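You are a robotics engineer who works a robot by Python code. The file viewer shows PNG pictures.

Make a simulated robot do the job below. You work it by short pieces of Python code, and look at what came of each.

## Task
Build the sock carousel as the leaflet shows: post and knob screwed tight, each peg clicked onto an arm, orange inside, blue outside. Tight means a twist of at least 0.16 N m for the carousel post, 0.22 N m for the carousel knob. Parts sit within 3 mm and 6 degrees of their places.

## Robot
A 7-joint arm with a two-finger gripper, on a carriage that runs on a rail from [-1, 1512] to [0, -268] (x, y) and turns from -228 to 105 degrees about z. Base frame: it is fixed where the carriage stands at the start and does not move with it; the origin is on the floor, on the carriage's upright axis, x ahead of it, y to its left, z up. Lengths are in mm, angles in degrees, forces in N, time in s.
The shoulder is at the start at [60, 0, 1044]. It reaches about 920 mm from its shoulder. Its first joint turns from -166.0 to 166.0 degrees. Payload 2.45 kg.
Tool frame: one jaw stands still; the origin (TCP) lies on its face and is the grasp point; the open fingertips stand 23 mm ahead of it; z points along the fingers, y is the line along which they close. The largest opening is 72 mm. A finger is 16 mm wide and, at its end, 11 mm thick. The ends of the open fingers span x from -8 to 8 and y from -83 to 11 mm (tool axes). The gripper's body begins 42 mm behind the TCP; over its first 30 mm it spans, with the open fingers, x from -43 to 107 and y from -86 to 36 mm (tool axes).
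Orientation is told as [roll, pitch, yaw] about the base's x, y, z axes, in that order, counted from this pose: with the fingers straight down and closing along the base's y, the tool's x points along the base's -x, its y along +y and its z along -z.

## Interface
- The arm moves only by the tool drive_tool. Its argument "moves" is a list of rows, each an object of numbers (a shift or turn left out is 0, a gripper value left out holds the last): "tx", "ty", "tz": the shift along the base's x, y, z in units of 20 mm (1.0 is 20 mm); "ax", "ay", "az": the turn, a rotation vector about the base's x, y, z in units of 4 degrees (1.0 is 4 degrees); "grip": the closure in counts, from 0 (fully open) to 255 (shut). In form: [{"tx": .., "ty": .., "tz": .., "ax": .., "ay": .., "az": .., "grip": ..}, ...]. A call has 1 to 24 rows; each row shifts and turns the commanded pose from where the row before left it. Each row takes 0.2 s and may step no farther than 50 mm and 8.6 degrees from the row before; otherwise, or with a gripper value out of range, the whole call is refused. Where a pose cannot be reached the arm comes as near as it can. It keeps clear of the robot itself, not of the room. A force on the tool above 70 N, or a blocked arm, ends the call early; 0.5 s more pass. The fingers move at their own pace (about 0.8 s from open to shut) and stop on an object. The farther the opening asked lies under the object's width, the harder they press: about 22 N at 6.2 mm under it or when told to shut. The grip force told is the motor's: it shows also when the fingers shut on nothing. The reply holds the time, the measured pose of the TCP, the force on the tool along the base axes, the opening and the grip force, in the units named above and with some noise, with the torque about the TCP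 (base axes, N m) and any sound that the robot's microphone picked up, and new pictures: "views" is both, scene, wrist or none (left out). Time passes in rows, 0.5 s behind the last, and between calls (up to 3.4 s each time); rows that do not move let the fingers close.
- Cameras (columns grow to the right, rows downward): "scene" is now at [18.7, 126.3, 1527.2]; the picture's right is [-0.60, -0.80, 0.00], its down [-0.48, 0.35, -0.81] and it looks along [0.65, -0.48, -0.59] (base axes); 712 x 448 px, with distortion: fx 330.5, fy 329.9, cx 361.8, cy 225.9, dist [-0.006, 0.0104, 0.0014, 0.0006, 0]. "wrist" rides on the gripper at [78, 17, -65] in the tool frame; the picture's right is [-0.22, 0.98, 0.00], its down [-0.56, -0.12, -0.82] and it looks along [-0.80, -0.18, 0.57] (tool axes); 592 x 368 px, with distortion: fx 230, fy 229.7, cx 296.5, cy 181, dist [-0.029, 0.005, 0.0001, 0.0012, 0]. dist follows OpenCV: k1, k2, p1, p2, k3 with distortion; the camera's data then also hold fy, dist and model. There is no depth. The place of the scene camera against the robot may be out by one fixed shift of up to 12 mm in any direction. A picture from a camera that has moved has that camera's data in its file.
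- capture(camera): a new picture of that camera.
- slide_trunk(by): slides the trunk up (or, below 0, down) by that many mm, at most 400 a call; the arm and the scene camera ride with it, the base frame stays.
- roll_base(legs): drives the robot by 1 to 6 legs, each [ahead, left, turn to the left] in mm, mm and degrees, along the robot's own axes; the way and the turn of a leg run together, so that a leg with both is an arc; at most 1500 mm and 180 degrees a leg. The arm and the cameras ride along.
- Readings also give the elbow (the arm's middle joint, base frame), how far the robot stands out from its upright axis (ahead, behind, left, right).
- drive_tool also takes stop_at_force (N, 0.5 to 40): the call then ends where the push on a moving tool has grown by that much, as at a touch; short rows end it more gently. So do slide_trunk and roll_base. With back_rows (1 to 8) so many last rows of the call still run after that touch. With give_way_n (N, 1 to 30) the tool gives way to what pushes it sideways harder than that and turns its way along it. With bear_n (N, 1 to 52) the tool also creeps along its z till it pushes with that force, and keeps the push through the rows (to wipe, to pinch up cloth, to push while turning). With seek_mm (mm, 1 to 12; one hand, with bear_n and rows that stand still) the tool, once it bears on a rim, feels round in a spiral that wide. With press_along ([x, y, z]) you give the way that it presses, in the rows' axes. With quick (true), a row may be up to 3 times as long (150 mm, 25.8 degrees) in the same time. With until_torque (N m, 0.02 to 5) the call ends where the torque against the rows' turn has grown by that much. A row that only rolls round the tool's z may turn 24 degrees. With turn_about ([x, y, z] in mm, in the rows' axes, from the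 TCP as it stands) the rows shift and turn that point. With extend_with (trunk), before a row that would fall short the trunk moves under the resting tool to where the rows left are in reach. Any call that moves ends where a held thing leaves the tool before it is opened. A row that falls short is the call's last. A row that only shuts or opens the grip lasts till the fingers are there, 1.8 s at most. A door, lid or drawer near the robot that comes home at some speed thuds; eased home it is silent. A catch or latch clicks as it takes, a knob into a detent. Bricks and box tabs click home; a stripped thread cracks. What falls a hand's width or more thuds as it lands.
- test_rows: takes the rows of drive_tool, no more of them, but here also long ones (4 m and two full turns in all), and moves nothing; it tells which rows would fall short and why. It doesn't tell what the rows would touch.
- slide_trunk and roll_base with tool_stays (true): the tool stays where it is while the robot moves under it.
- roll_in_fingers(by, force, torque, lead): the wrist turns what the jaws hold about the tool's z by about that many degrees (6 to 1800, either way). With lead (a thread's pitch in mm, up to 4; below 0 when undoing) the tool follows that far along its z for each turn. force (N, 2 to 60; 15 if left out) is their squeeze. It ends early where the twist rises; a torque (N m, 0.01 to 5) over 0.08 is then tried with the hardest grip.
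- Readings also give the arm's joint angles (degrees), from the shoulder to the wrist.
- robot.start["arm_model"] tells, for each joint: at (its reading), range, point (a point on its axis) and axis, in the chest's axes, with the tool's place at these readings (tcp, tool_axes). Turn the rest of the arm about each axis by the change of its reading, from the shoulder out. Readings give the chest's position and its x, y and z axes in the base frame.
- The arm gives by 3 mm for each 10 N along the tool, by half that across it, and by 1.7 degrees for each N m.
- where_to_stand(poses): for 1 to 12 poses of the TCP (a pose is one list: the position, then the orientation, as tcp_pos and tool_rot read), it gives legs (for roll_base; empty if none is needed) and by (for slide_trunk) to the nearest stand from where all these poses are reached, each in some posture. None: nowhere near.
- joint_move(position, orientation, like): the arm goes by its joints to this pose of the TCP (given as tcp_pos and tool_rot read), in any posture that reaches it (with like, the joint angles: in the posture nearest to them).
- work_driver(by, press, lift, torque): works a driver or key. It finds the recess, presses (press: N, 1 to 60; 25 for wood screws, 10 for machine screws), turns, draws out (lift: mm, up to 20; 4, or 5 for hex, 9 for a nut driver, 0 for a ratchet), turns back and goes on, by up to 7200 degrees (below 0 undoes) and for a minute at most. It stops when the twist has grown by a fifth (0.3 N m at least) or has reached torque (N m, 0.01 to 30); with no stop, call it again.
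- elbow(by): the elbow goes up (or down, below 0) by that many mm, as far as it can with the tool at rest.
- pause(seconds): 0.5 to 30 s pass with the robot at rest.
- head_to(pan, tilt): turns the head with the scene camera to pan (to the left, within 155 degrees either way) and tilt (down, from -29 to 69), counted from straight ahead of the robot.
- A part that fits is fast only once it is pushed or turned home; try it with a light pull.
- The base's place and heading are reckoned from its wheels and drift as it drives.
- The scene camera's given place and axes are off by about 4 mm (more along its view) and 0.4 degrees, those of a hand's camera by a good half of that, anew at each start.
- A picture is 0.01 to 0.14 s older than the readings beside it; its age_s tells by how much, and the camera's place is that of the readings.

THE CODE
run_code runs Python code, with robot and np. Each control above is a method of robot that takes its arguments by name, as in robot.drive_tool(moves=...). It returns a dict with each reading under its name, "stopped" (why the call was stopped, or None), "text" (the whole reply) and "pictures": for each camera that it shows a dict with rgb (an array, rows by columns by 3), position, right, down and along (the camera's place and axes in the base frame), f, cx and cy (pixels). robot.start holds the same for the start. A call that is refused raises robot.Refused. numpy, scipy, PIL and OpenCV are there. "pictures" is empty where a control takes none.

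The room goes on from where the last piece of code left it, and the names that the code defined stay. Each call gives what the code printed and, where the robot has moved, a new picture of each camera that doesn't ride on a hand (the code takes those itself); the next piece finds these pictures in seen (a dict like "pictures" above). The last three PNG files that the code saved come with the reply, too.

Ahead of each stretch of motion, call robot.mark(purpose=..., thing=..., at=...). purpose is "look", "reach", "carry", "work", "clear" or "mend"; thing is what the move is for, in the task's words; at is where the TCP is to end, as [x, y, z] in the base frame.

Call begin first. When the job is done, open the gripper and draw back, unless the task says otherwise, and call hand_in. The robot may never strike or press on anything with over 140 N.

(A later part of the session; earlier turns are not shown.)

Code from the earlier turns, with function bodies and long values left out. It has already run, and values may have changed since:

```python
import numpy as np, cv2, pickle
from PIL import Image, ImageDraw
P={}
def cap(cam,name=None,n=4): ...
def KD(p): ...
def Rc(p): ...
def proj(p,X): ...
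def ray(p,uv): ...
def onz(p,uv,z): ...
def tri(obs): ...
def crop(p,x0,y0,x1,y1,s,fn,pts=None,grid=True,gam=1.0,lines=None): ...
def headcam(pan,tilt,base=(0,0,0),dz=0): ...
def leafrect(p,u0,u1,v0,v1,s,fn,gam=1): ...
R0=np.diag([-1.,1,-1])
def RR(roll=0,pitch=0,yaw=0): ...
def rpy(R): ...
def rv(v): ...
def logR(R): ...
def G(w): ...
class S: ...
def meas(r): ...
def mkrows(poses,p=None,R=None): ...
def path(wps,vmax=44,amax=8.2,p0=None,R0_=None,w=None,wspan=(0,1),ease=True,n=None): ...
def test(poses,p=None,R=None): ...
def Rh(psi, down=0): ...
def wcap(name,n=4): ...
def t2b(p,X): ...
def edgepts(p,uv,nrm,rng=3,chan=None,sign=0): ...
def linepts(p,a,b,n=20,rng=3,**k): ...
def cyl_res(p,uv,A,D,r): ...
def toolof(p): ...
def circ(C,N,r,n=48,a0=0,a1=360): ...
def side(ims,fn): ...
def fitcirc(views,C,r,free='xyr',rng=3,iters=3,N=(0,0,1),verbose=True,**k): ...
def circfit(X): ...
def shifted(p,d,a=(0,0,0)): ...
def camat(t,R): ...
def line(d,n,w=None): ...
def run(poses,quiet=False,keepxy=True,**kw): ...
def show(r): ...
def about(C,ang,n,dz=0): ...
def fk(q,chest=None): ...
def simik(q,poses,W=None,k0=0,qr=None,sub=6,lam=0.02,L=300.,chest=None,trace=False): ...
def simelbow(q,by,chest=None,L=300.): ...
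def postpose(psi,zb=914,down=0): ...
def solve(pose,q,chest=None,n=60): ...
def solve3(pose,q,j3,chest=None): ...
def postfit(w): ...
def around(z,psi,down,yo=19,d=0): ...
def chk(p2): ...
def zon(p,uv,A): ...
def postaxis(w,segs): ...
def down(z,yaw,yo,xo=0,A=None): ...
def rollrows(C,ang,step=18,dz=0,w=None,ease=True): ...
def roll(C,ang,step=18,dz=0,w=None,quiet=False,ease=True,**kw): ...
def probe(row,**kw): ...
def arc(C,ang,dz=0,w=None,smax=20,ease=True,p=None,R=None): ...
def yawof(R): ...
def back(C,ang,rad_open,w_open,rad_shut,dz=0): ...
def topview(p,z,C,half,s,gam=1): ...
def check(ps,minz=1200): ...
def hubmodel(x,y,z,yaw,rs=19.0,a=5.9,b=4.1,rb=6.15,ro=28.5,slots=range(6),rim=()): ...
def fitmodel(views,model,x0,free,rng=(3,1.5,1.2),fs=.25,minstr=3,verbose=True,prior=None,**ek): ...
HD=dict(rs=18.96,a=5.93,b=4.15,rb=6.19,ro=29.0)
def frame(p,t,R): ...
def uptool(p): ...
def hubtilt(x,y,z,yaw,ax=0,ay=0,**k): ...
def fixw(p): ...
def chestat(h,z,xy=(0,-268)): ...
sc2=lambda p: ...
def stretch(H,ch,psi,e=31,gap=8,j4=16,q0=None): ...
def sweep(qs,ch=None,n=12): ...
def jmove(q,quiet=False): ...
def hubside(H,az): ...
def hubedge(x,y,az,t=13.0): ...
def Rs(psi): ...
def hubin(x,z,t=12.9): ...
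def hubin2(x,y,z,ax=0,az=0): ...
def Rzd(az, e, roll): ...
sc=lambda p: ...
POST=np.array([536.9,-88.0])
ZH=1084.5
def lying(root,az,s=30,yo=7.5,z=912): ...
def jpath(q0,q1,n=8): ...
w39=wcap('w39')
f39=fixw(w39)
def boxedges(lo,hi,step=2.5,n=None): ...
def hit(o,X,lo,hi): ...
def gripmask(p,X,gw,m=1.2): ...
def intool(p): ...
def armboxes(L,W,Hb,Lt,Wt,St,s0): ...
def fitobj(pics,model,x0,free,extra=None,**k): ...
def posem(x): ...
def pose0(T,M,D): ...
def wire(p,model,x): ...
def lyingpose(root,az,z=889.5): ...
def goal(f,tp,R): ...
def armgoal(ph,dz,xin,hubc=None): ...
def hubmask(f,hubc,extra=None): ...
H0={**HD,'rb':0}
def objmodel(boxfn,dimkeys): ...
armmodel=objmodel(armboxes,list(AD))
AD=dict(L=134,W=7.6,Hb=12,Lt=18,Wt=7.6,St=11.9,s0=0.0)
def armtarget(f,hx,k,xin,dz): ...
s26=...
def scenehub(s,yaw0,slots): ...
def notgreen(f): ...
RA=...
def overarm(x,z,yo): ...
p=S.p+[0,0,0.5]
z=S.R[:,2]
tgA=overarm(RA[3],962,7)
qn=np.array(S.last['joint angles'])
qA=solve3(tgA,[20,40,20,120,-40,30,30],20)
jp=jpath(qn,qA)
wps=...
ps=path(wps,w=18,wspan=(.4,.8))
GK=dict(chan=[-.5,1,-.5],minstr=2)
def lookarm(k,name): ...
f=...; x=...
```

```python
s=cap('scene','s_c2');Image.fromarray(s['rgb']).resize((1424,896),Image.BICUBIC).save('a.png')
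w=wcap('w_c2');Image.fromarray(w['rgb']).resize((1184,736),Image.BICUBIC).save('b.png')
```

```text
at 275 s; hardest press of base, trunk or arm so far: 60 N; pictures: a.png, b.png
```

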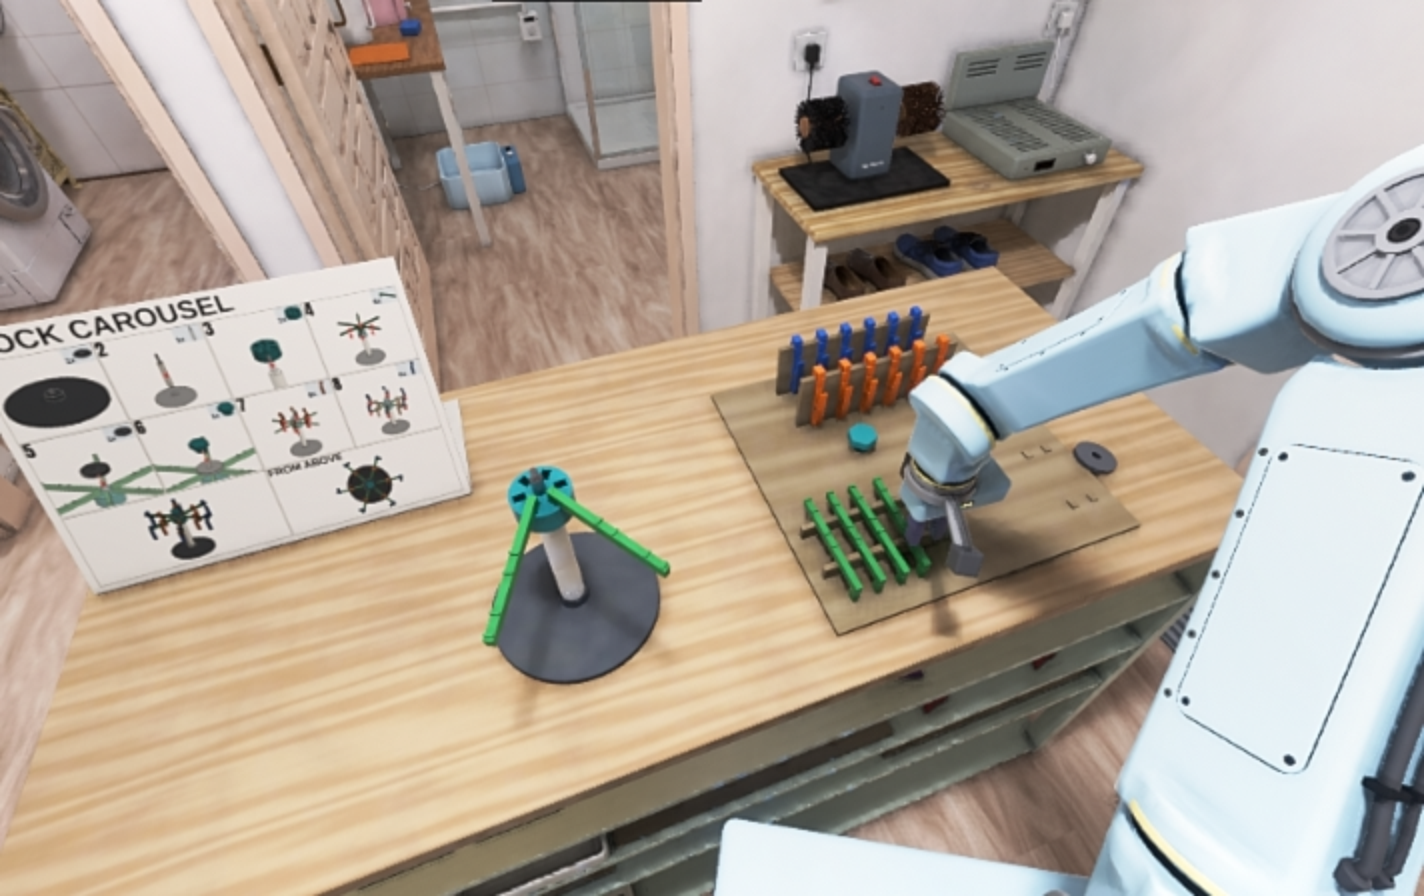

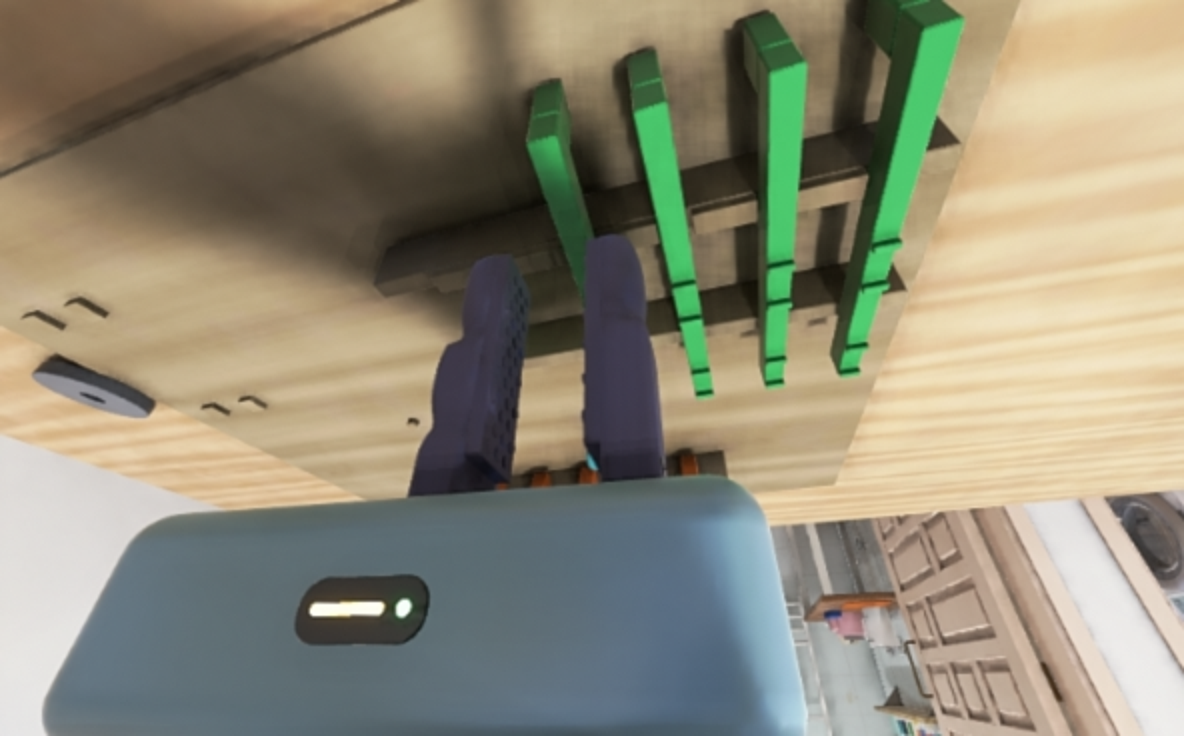

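```python
tp,R=goal(f,*overarm(x,934.3,4.6));print(tp,rpy(R))
robot.mark(purpose='reach',thing='carousel arm',at=[float(v) for v in tp])
ps=[(np.r_[tp[:2],950],R),(np.r_[tp[:2],940],R),(tp,R)]
r=run(ps,stop_at_force=8)
if not r['stopped']:
    r=run([(S.p,S.R,0)])
    w=wcap('w51');fi=intool(w)
    xin,e=fitobj([fi],armmodel,pose0([28,-3.4,22],R0,AD),['x','y','z','rx','ry','rz'],rng=(3,2,1.2),**GK)
    crop(w,200,0,420,220,5,'a.png',lines=wire(fi,armmodel,xin),gam=.8)
```

```text
[ 448.98 -463.72  935.37] [-0.16  0.13 -3.59]
clock 276.5 | tcp_po [450.0, -465.1, 936.4] | tool_r [0.3, -0.1, -3.9] | force [0.5, 0.1, -0.1] | torque [0.01, 0.02, -0.02] | grip_w 18.0 | grip_f 0.0 | joint  [21.5, 42.7, 35.8, 121.0, -58.0, 36.6, 16.1]
   > joints allow a turn about the tool's z of: [330.0, -190.0]
   > hardest press of base, trunk or arm so far: 60 N
   > stops so far: 1
   err [ 1.02 -1.38  1.03] [ 0.45 -0.26 -0.31]
clock 277.0 | tcp_po [450.1, -465.4, 936.4] | tool_r [-0.3, 0.0, -3.9] | force [0.0, -2.5, 0.5] | torque [-0.03, -0.02, -0.01] | grip_w 7.9 | grip_f 21.7 | joint  [21.0, 42.5, 35.3, 120.9, -58.4, 36.8, 16.5]
   > mean force: [-0.15, -0.56, 0.1]
   > joints allow a turn about the tool's z of: [330.0, -190.0]
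   > hardest press of base, trunk or arm so far: 60 N
   > stops so far: 1
   err [ 1.12 -1.68  1.03] [-0.15 -0.12 -0.31]
{'x': 30.99, 'y': -1.59, 'z': 19.89, 'rx': 1.8, 'ry': -2.15, 'rz': 0.48} med 0.15 n 50
at 277 s; hardest press of base, trunk or arm so far: 60 N; pictures: scene, a.png
```

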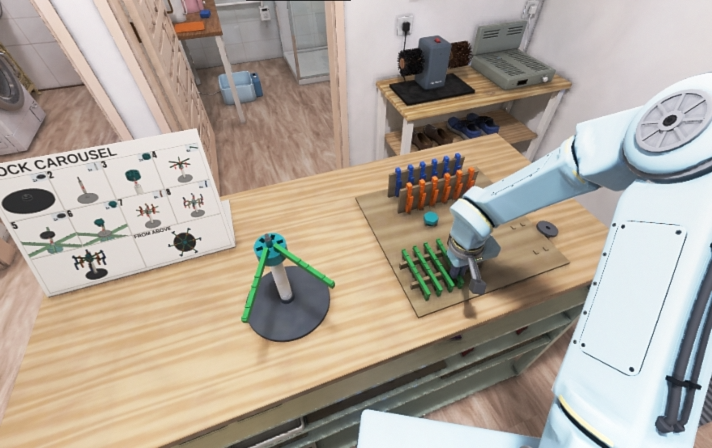

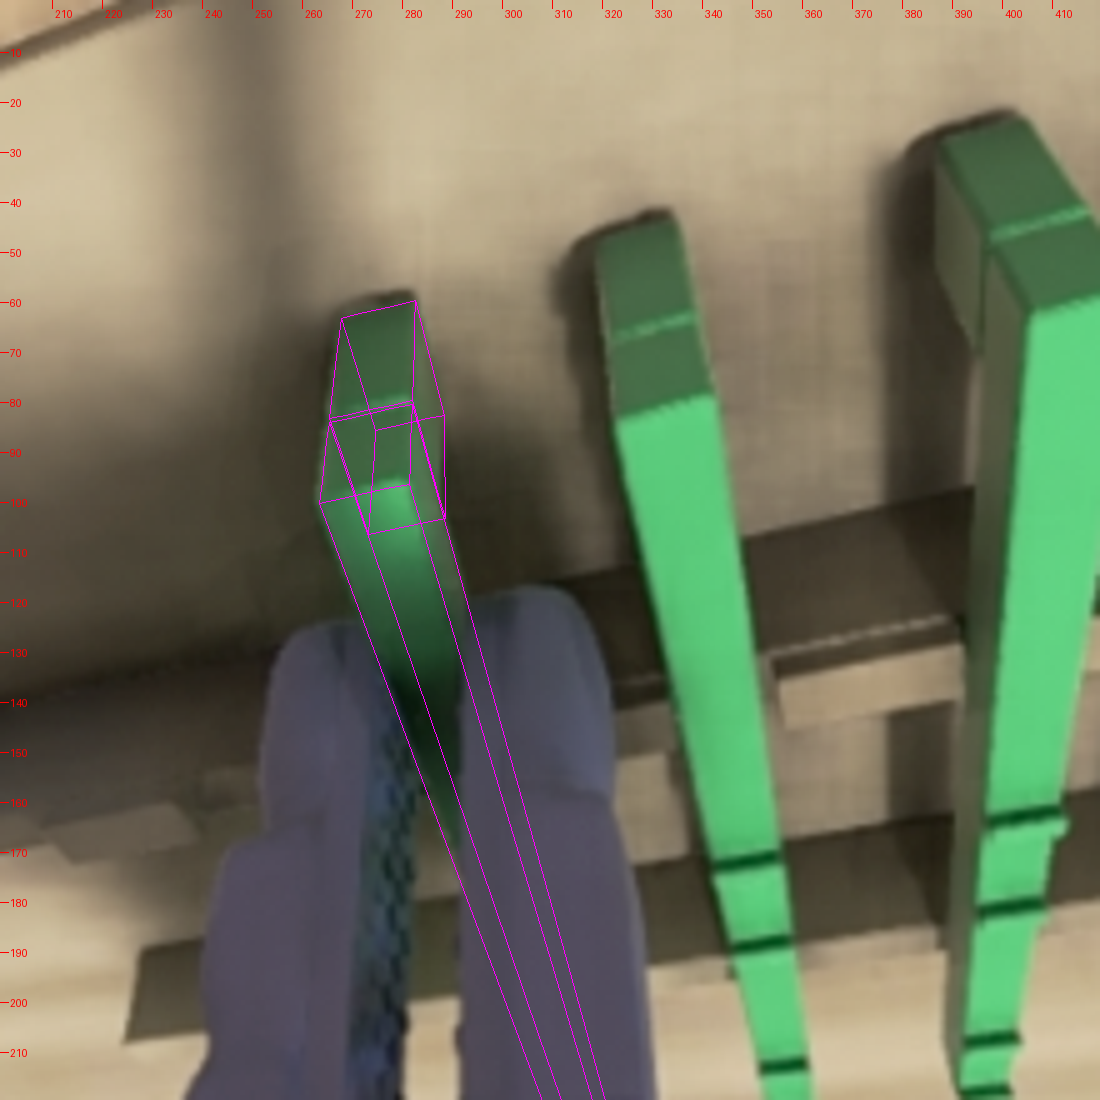

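```python
def fitinhand(w,x0=None,vb=True):
    fi=intool(w);x0=x0 or pose0([28.5,-3.4,21.5],R0,AD)
    xin,e=fitobj([fi],armmodel,x0,['x','y','z','rx','ry','rz'],rng=(3,2,1.2),prior={'y':(-3.5,.4),'rx':(0,.7),'rz':(0,.5),'ry':(0,1.5),'z':(21.5,1.5)},verbose=vb,**GK)
    return xin
xin=fitinhand(w)
def carryarm(ph,xin,via):
    g=armgoal(ph,32,xin);Rm=lambda k:rv(logR(g[1]@S.R.T)*k)@S.R
    wps=[(S.p+[0,0,45],S.R)]+[(np.array(p,float),Rm(k)) for p,k in via]+[(g[0]+[0,0,14],g[1]),g]
    return path(wps),g
ps,g=carryarm(335.8,xin,[((500,-360,1110),.4),((560,-190,1168),.85)])
print(g[0],rpy(g[1]),check(ps))
for p in ps: print(p[0].round(0),rpy(p[1]).round(0))
```

```text
{'x': 30.75, 'y': -1.72, 'z': 20.39, 'rx': 1.55, 'ry': -2.06, 'rz': 0.43} med 0.16 n 55
rows 13 end q [-21.  40.  45.  83. -50.  82.  41.] | margins [138.  77.  97.  26. 108.  79. 131.] | min|j6| 40.0 | elbow z 1392.0 | err 0.0
[ 578.17 -104.99 1135.82] [  1.56   2.06 -23.74] True
[ 449. -464.  957.] [-0.  0. -4.]
[ 451. -461. 1000.] [-0.  0. -5.]
[ 461. -441. 1038.] [ 0.  0. -7.]
[ 475. -414. 1068.] [ 0.  1. -8.]
[ 490. -383. 1095.] [  0.   1. -10.]
[ 505. -349. 1117.] [  1.   1. -12.]
[ 519. -312. 1136.] [  1.   1. -14.]
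[ 534. -274. 1151.] [  1.   1. -16.]
[ 547. -235. 1163.] [  1.   1. -18.]
[ 559. -193. 1168.] [  1.   2. -21.]
[ 569. -151. 1165.] [  1.   2. -22.]
[ 577. -110. 1155.] [  2.   2. -23.]
[ 578. -105. 1136.] [  2.   2. -24.]
at 277 s; hardest press of base, trunk or arm so far: 60 N; pictures: none, as the robot has not moved
```

```python
print([(r['clock'],r['grip_width'],r['grip_force']) for r in S.log[-30:]])
w=wcap('w51b');print(robot.start.keys())
crop(w,230,40,350,180,8,'a.png',gam=.6)
```

```text
[(192.2, 71.8, 0.1), (193.0, 42.1, 0.0), (198.7, 25.5, 21.8), (207.4, 25.5, 21.6), (211.7, 25.5, 22.0), (226.3, 25.5, 22.2), (230.1, 25.5, 22.5), (232.0, 47.7, 0.1), (236.6, 26.0, 0.1), (237.7, 20.8, 0.1), (239.2, 20.8, 0.1), (240.4, 10.8, 21.5), (241.3, 10.8, 21.8), (246.0, 10.8, 22.0), (246.9, 10.8, 21.7), (249.5, 10.8, 22.4), (250.4, 11.2, 22.1), (251.6, 21.8, 0.1), (256.8, 21.8, 0.1), (257.4, 21.8, 0.0), (258.3, 21.8, 0.1), (259.7, 21.8, 0.0), (260.3, 10.8, 21.8), (264.8, 10.8, 21.8), (265.7, 10.8, 22.3), (269.1, 10.8, 22.1), (270.0, 21.8, 0.0), (275.1, 18.0, 0.2), (276.5, 18.0, 0.0), (277.0, 7.9, 21.7)]
dict_keys(['stopped', 'text', 'clock', 'tcp_pos', 'tool_rot', 'force', 'torque', 'grip_width', 'grip_force', 'joint angles', 'elbow', 'trunk travel left (down, up)', 'robot x, y, heading', 'stands out', 'chest position', 'chest axes', 'head pan, tilt', 'pictures', 'arm_model'])
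at 277 s; hardest press of base, trunk or arm so far: 60 N; pictures: a.png
```

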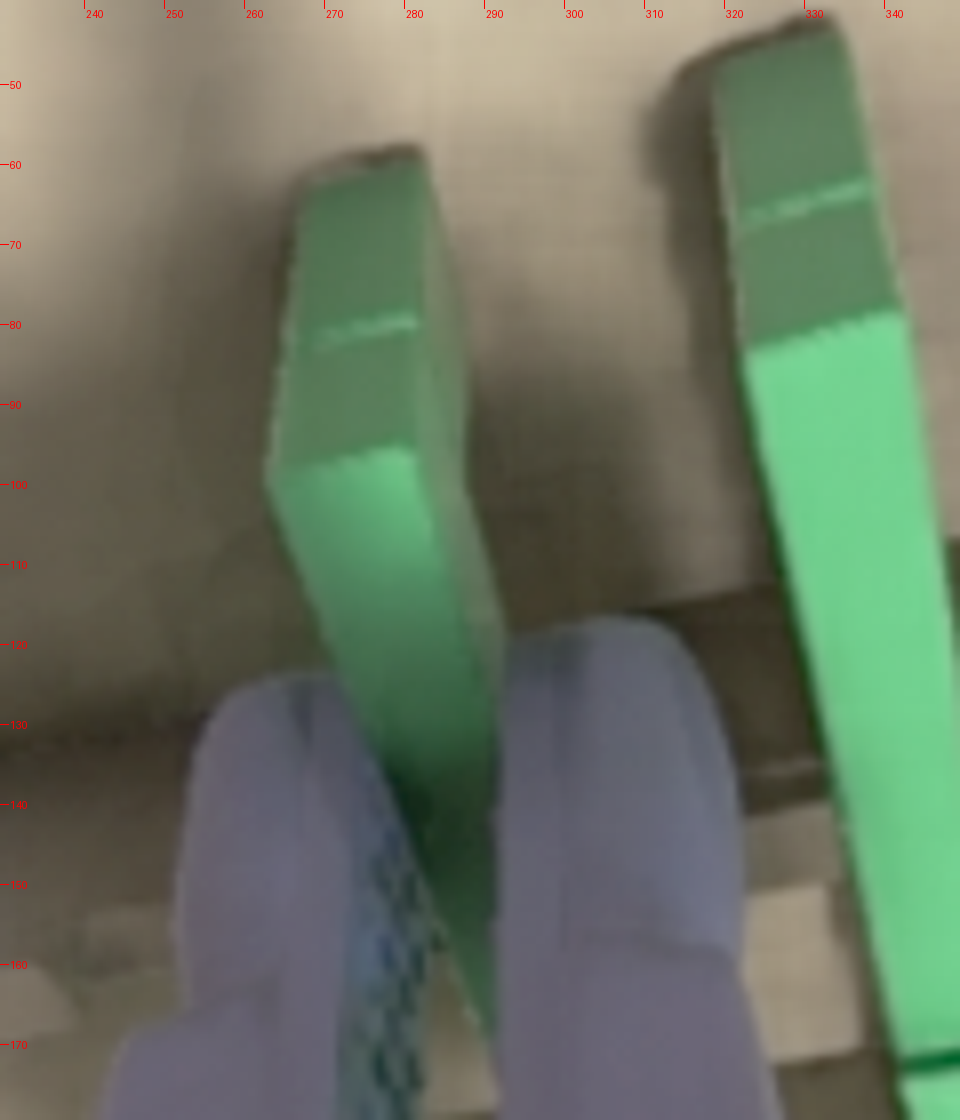

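```python
xin0=pose0([30,-3.0,21],R0,AD)
ps,g=carryarm(335.8,xin0,[((500,-360,1110),.4),((560,-190,1168),.85)])
robot.mark(purpose='carry',thing='carousel arm',at=[float(v) for v in g[0]-[0,0,32]])
print(check(ps));r=run(ps)
w=wcap('w52');f=fixw(w);xin=fitinhand(w)
s=cap('scene','s52')
crop(w,180,0,420,220,5,'a.png',lines=wire(intool(w),armmodel,xin),gam=.8)
crop(s,220,170,380,330,6,'b.png')
```

```text
rows 13 end q [-22.  39.  45.  83. -52.  82.  42.] | margins [138.  77.  97.  26. 108.  79. 130.] | min|j6| 40.0 | elbow z 1392.0 | err 0.0
True
clock 280.1 | tcp_po [580.0, -102.0, 1138.0] | tool_r [0.2, -0.1, -24.1] | force [0.2, 0.3, -0.6] | torque [0.0, 0.0, -0.01] | grip_w 7.9 | grip_f 21.8 | joint  [-22.8, 38.6, 43.6, 83.0, -50.9, 81.6, 41.9]
   > joints allow a turn about the tool's z of: [250.0, -220.0]
   > hardest press of base, trunk or arm so far: 60 N
   > stops so far: 1
   err [2.5  0.96 0.5 ] [ 0.14 -0.17  0.1 ]
{'x': 28.86, 'y': -2.61, 'z': 23.56, 'rx': 0.55, 'ry': -0.35, 'rz': 0.34} med 0.16 n 51
at 280 s; hardest press of base, trunk or arm so far: 60 N; pictures: scene, a.png, b.png
```

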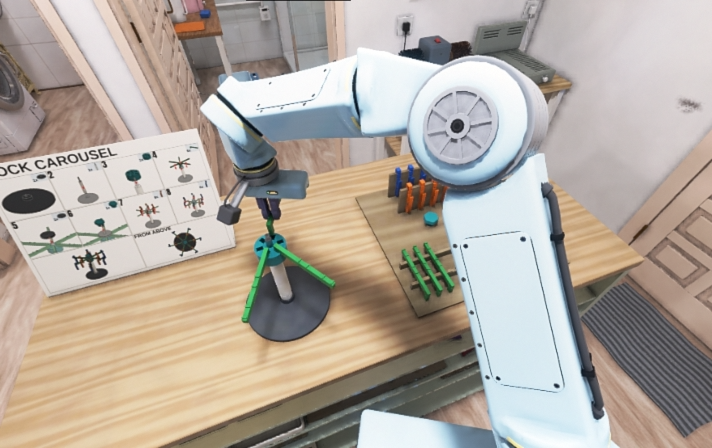

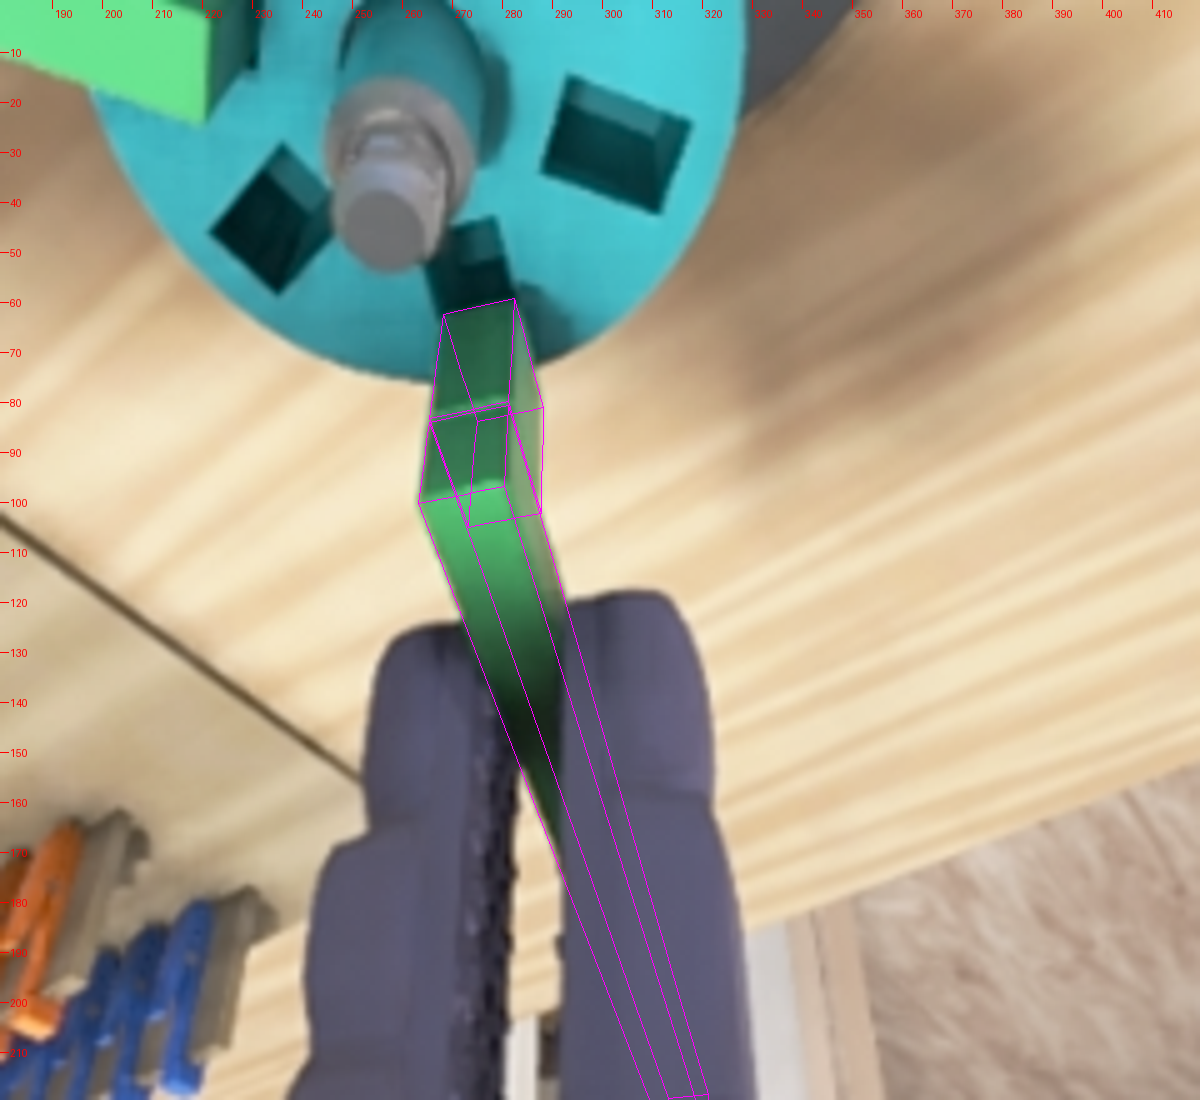

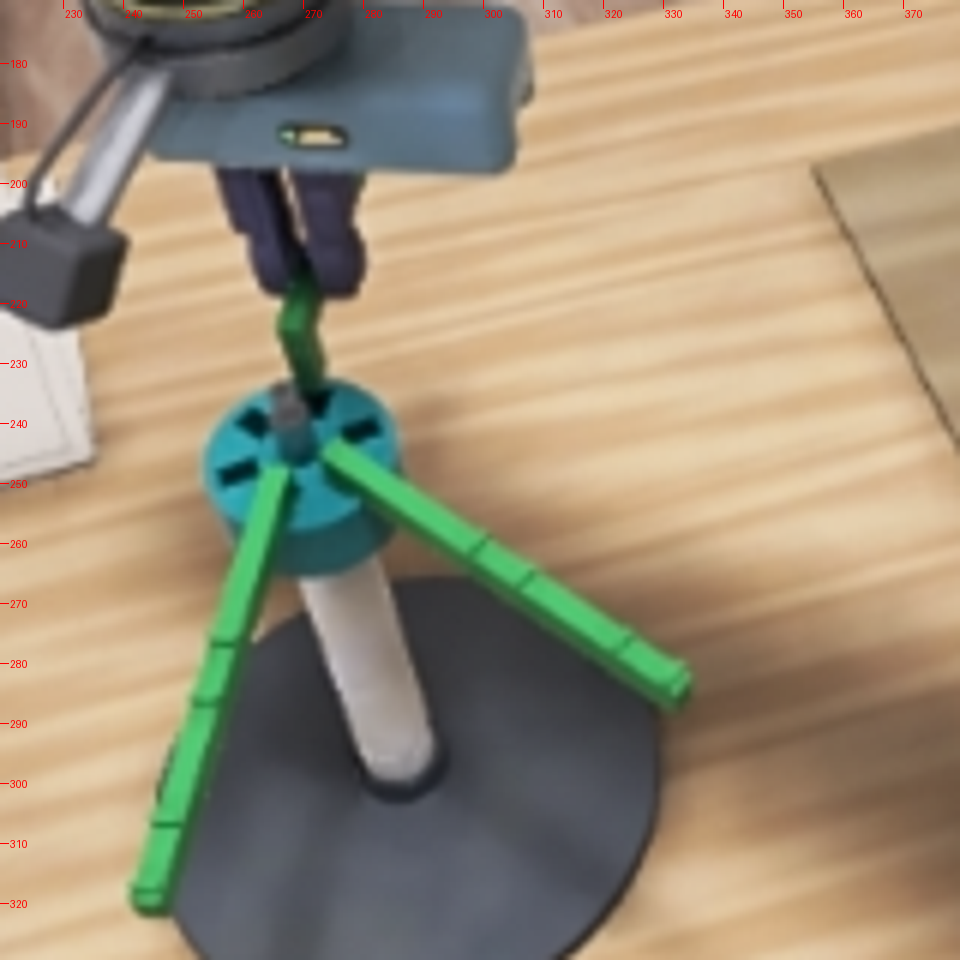

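```python
def fithub(f,yaw0,slots,rim,c0=None):
    c0=POST if c0 is None else c0
    x0=dict(x=c0[0],y=c0[1],z=ZH,yaw=yaw0,ax=0,ay=0,**H0);vw=lambda c:[(f,dict(slots=slots,rim=rim),hubmask(f,c,notgreen(f)))]
    hx,e=fitmodel(vw(np.array(c0)),hubtilt,x0,['x','y','yaw'],rng=(6,4,2),verbose=False)
    hx,e=fitmodel(vw(np.array([hx['x'],hx['y']])),hubtilt,hx,['x','y','z','yaw','ax','ay'],rng=(1.5,1.2,1),prior={'ax':(0,2),'ay':(0,2),'z':(1085,1.5)})
    return hx,e
hx,e=fithub(f,35.8,[4,5,0],np.arange(-130,80,6))
pts=proj(f,hubtilt(**hx,slots=[4,5,0],rim=np.arange(-130,80,6))[0])
crop(w,180,0,360,110,6,'a.png',pts=pts,gam=.8)
for dz in (32,18,0):
    g=armtarget(f,hx,5,xin,dz);print(dz,g[0]-S.p,rpy(g[1]))
```

```text
{'x': 536.76, 'y': -88.74, 'z': 1085.91, 'yaw': 34.91, 'ax': 0.4, 'ay': -1.78} med 0.06 n 58
32 [-3.97 -0.73  4.92] [  0.35   0.39 -24.69]
18 [-3.97 -0.73 -9.08] [  0.35   0.39 -24.69]
0 [ -3.97  -0.73 -27.08] [  0.35   0.39 -24.69]
at 280 s; hardest press of base, trunk or arm so far: 60 N; pictures: a.png
```

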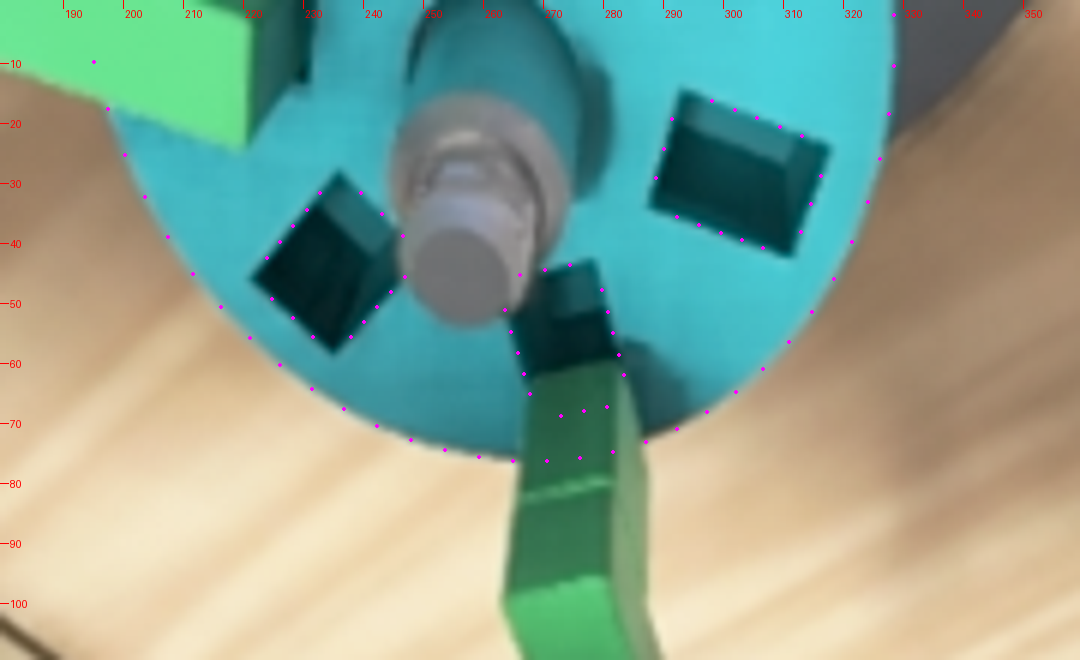

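```python
g=armtarget(f,hx,5,xin,20.5)
r=run(path([g],vmax=7),quiet=True)
w=wcap('w53');f=fixw(w);xin=fitinhand(w,xin)
hx,e=fithub(f,hx['yaw'],[4,5,0],np.arange(-130,80,6))
pts=proj(f,hubtilt(**hx,slots=[4,5,0],rim=np.arange(-130,80,6))[0])
crop(w,210,0,340,120,8,'a.png',pts=pts,gam=.8,lines=wire(intool(w),armmodel,xin))
for dz in (18,0):
    g=armtarget(f,hx,5,xin,dz);print(dz,g[0]-S.p,rpy(g[1]))
s=cap('scene','s53');crop(s,240,200,310,270,12,'b.png')
```

```text
{'x': 25.13, 'y': -4.15, 'z': 29.88, 'rx': -2.53, 'ry': 0.22, 'rz': 0.13} med 0.19 n 47
{'x': 536.73, 'y': -88.92, 'z': 1086.92, 'yaw': 34.68, 'ax': 0.76, 'ay': -1.19} med 0.06 n 56
18 [-1.88  5.05  2.87] [ -2.36  -0.21 -25.07]
0 [ -1.88   5.05 -15.13] [ -2.36  -0.21 -25.07]
at 281 s; hardest press of base, trunk or arm so far: 60 N; pictures: scene, a.png, b.png
```

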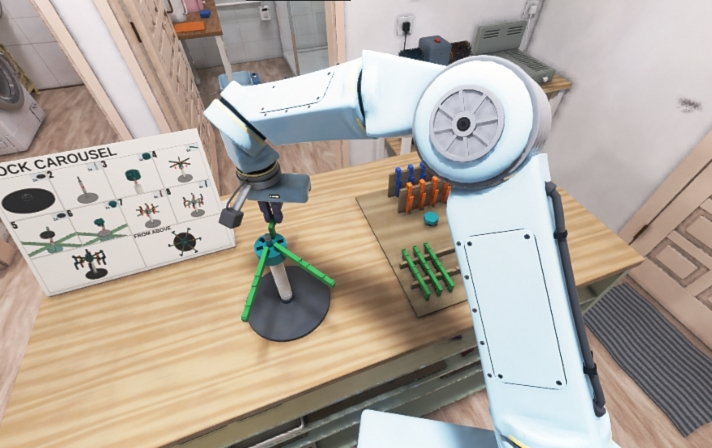

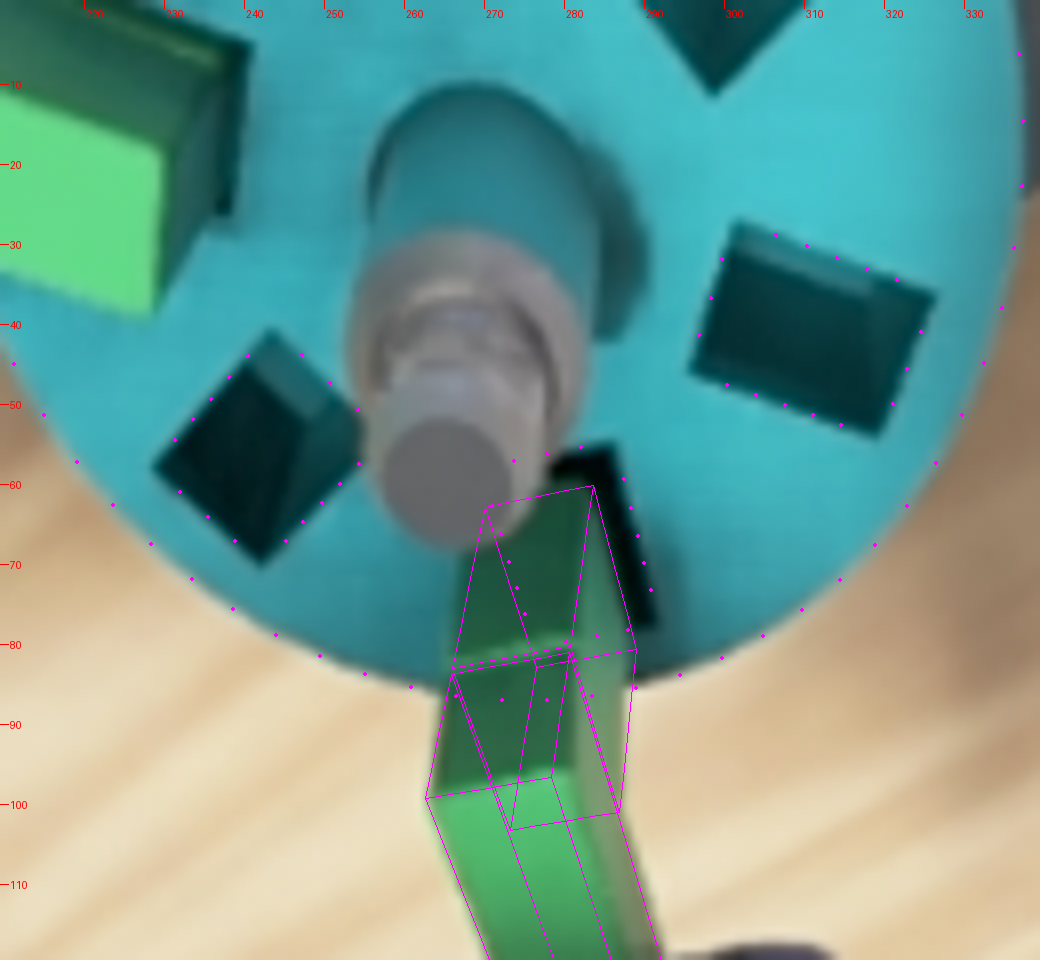

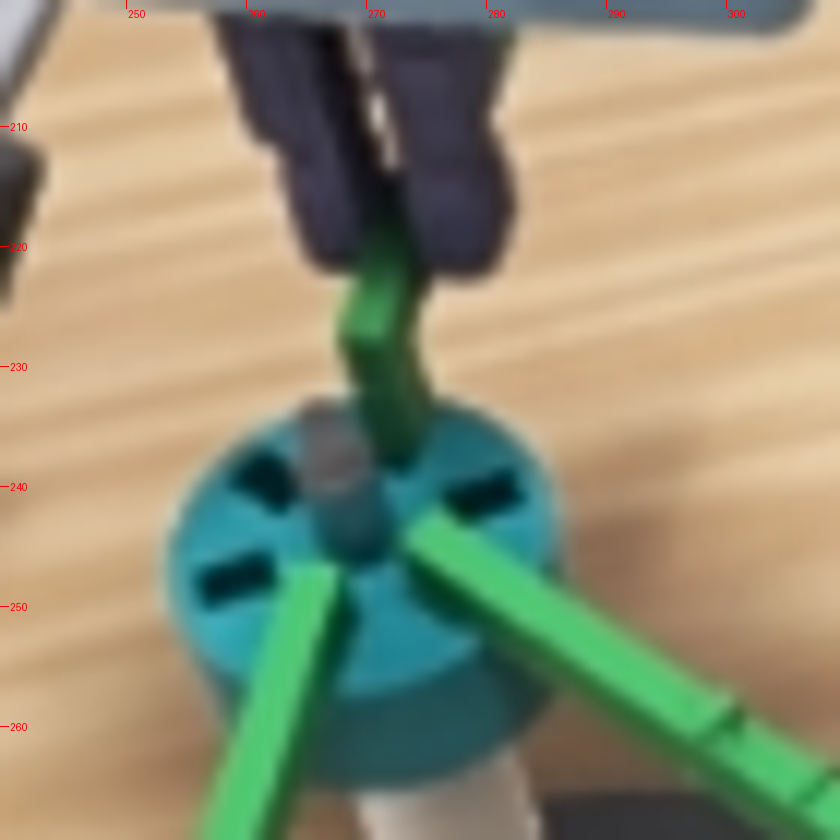

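```python
xin=fitinhand(P['w52'])
for dz in (18,0):
    g=armtarget(f,hx,5,xin,dz);print(dz,g[0]-S.p,rpy(g[1]))
crop(w,210,0,340,120,8,'a.png',pts=pts,gam=.8,lines=wire(intool(w),armmodel,xin))
print(S.last['tcp_pos'],S.p,f['t'])
```

```text
{'x': 28.86, 'y': -2.61, 'z': 23.56, 'rx': 0.55, 'ry': -0.35, 'rz': 0.34} med 0.16 n 51
18 [ 0.45  0.66 -3.49] [  0.73   0.35 -24.87]
0 [  0.45   0.66 -21.49] [  0.73   0.35 -24.87]
[575.0, -104.1, 1131.5] [ 573.53 -103.69 1130.92] [ 575.33 -105.23 1131.82]
at 281 s; hardest press of base, trunk or arm so far: 60 N; pictures: a.png
```

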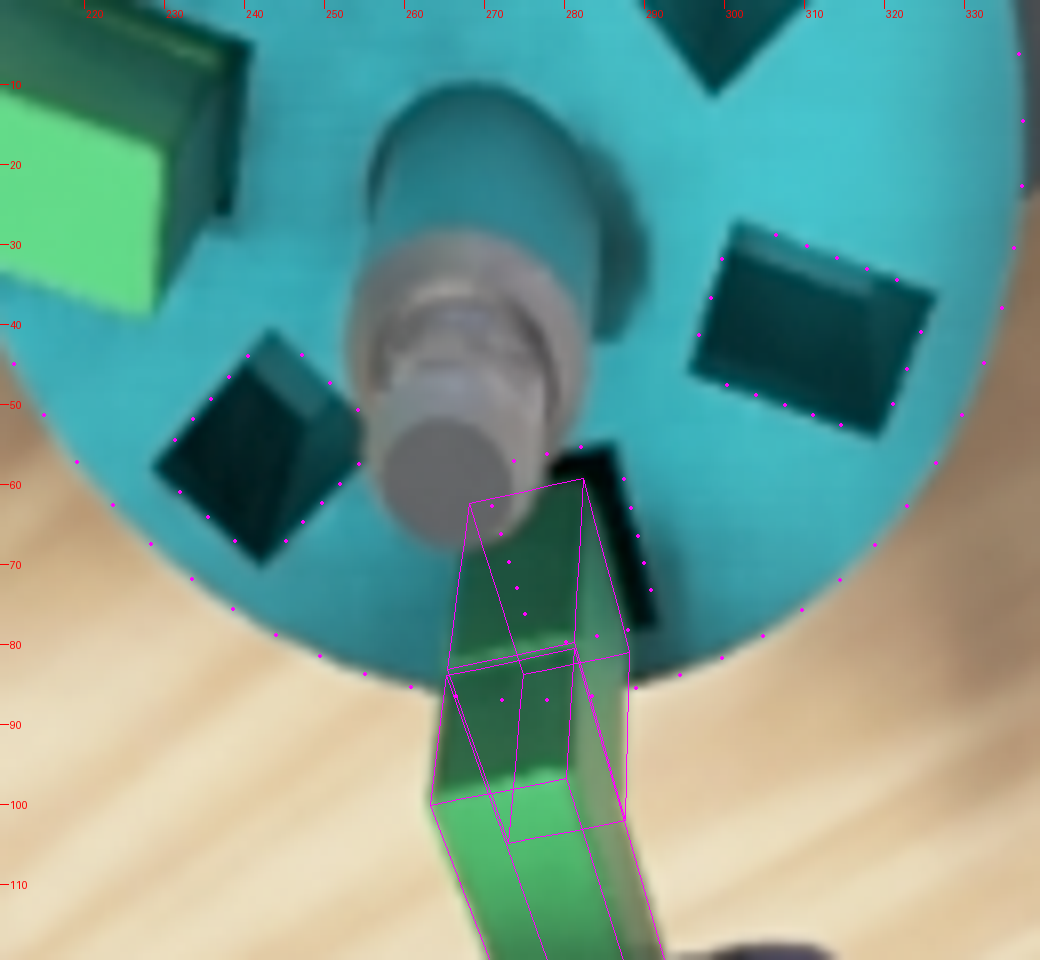

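```python
def insert(f,hx,k,xin,zs=(19,17,15,12,9,6,4,2,0,-1.5,-3),F=5):
    ps=[armtarget(f,hx,k,xin,dz) for dz in zs];z0=armtarget(f,hx,k,xin,0)[0][2]
    r=run(ps,stop_at_force=F);print('dz at stop',S.p[2]-z0);return r,S.p[2]-z0
r,dz=insert(f,hx,5,xin)
w=wcap('w54');crop(w,200,0,360,140,7,'a.png',gam=.8)
```

```text
clock 281.9 | tcp_po [576.6, -104.0, 1129.6] | tool_r [0.7, 0.3, -24.5] | force [-0.2, 0.3, -0.3] | torque [0.06, 0.03, -0.01] | grip_w 7.9 | grip_f 22.2 | joint  [-21.1, 39.1, 45.7, 84.6, -51.3, 80.4, 43.8]
   > joints allow a turn about the tool's z of: [250.0, -220.0]
   > hardest press of base, trunk or arm so far: 60 N
   > stops so far: 1
   > stopped in row 2: the force on the tool changed by as much as was asked; the commanded pose now lies on the row's line, as far along as the tool got
   err [ 2.62 -0.98  0.  ] [-0.04 -0.03  0.37]
dz at stop 20.16144808840204
at 282 s; hardest press of base, trunk or arm so far: 60 N; pictures: scene, a.png
```

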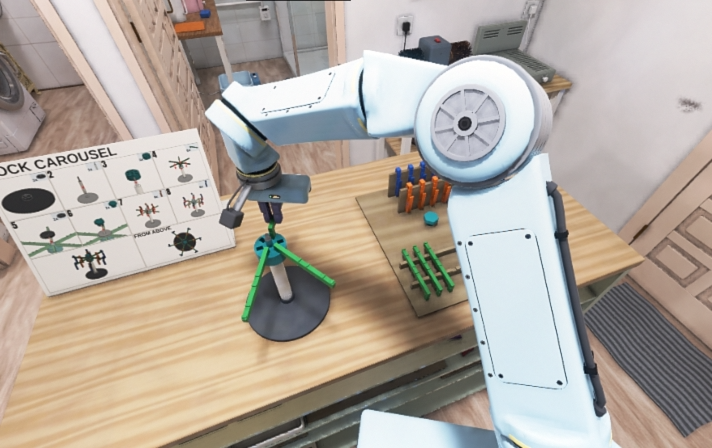

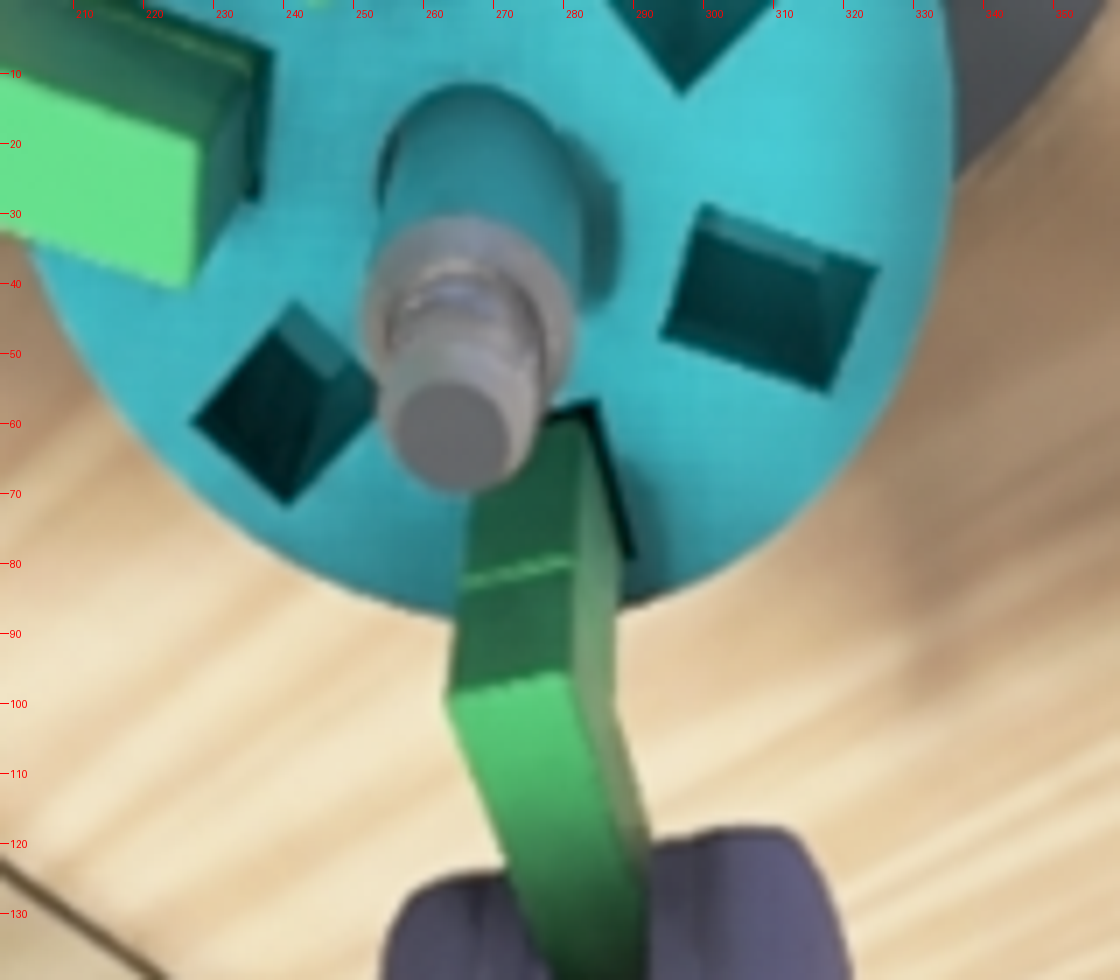

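```python
f=fixw(w);hx,e=fithub(f,hx['yaw'],[4,5,0],np.arange(-130,80,6))
Ti,Mi_=posem(xin);T=f['t']+f['R']@Ti;M=f['R']@Mi_
Mw=rv([0,0,hx['yaw']+300]);H=np.array([hx['x'],hx['y'],hx['z']]);Mh=rv([hx['ax'],hx['ay'],0])@Mw
for nm,c in (('inner right',[0,3.8,-18]),('outer right',[11.9,3.8,-18]),('inner left',[0,-3.8,-18])):
    X=T+M@c;o=np.array(f['position']);n=Mh[:,2];s_=((H-o)@n)/((X-o)@n);Q=o+s_*(X-o)
    print(nm,'as fitted',((X-H)@Mh).round(2),'on hub plane',((Q-H)@Mh).round(2),proj(f,X[None]))
print('slot x',18.96-5.93,18.96+5.93,'y +-4.15')
crop(w,255,45,305,95,20,'a.png',gam=.6,lines=wire(intool(w),armmodel,xin),pts=proj(f,hubtilt(**hx,slots=[5])[0]))
```

```text
{'x': 535.96, 'y': -89.36, 'z': 1087.24, 'yaw': 34.49, 'ax': 0.11, 'ay': -2.22} med 0.08 n 59
inner right as fitted [12.56  3.5   2.94] on hub plane [13.83  3.01  0.  ] [[282.95  58.17]]
outer right as fitted [24.45  3.59  2.52] on hub plane [25.81  3.18  0.  ] [[288.96  81.15]]
inner left as fitted [12.62 -4.1   3.06] on hub plane [13.95 -4.82  0.  ] [[267.37  61.7 ]]
slot x 13.030000000000001 24.89 y +-4.15
at 282 s; hardest press of base, trunk or arm so far: 60 N; pictures: a.png
```

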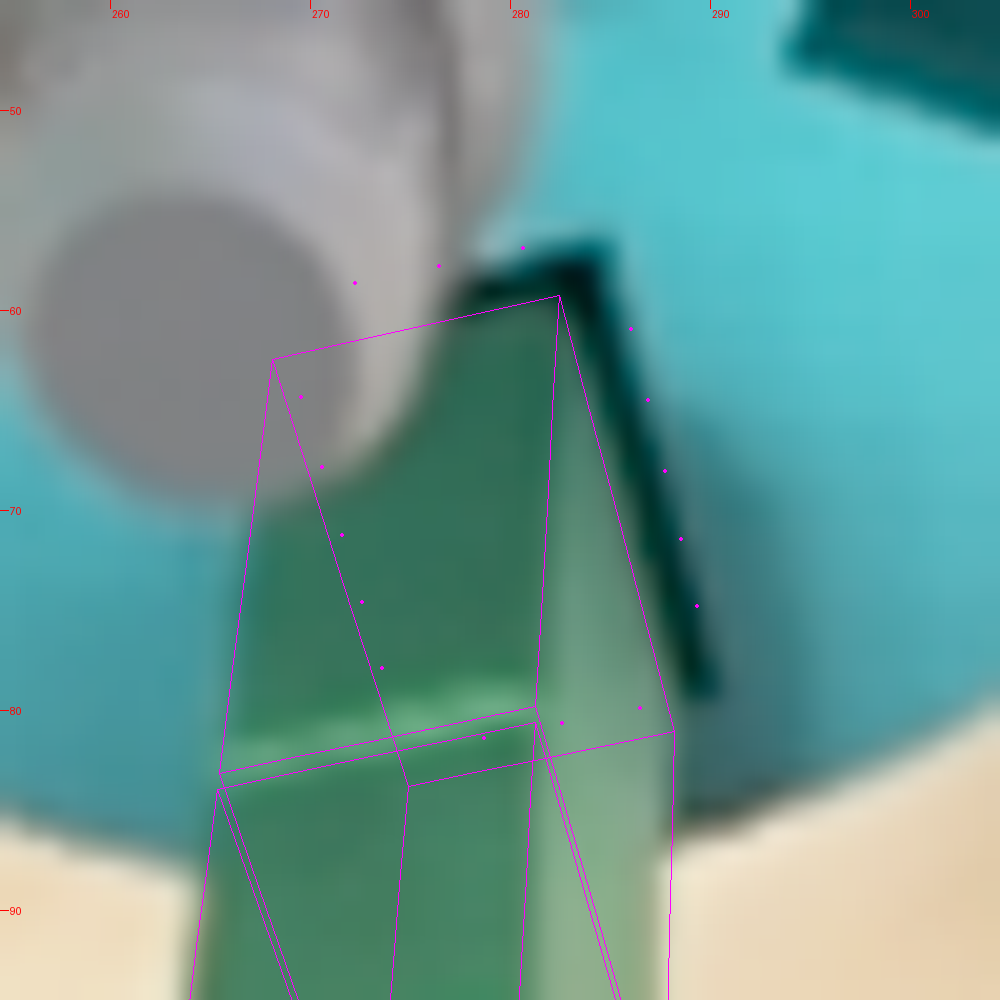

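```python
def contactfix(f,hx,k,xin,gap=0.2):
    Ti,Mi_=posem(xin);T=f['t']+f['R']@Ti;M=f['R']@Mi_
    Mh=rv([hx['ax'],hx['ay'],0])@rv([0,0,hx['yaw']+60*k]);H=np.array([hx['x'],hx['y'],hx['z']+gap])
    X=T+M@[6,0,-18];o=np.array(f['position']);n=Mh[:,2];Q=o+((H-o)@n)/((X-o)@n)*(X-o)
    d=(Q-X)@f['R'];y=dict(xin);y['x']+=d[0];y['y']+=d[1];y['z']+=d[2];print('in hand',[round(float(y[k]),2) for k in 'xyz']);return y
xin2=contactfix(f,hx,5,xin)
for dz in (18,0):
    g=armtarget(f,hx,5,xin2,dz);print(dz,g[0]-S.p,rpy(g[1]))
r,dz=insert(f,hx,5,xin2,zs=(18.8,17,15,12,9,6,4,2,0,-1.5,-3))
w=wcap('w55');crop(w,200,0,360,140,7,'a.png',gam=.8)
```

```text
in hand [27.5, -3.13, 26.1]
18 [-0.47  0.99 -0.84] [  0.61   0.29 -25.33]
0 [ -0.47   0.99 -18.84] [  0.61   0.29 -25.33]
clock 284.8 | tcp_po [573.7, -102.6, 1112.6] | tool_r [0.8, 0.0, -25.5] | force [-0.5, -0.1, 0.7] | torque [-0.01, 0.03, 0.02] | grip_w 7.9 | grip_f 21.5 | joint  [-21.5, 39.9, 44.9, 86.4, -51.1, 77.2, 46.7]
   > joints allow a turn about the tool's z of: [250.0, -220.0]
   > hardest press of base, trunk or arm so far: 60 N
   > stops so far: 1
   > stopped in row 11: the force on the tool changed by as much as was asked; the commanded pose now lies on the row's line, as far along as the tool got
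   err [ 0.19 -0.57  0.  ] [ 0.05 -0.34 -0.17]
dz at stop 1.8449845618117706
at 285 s; hardest press of base, trunk or arm so far: 60 N; pictures: scene, a.png
```

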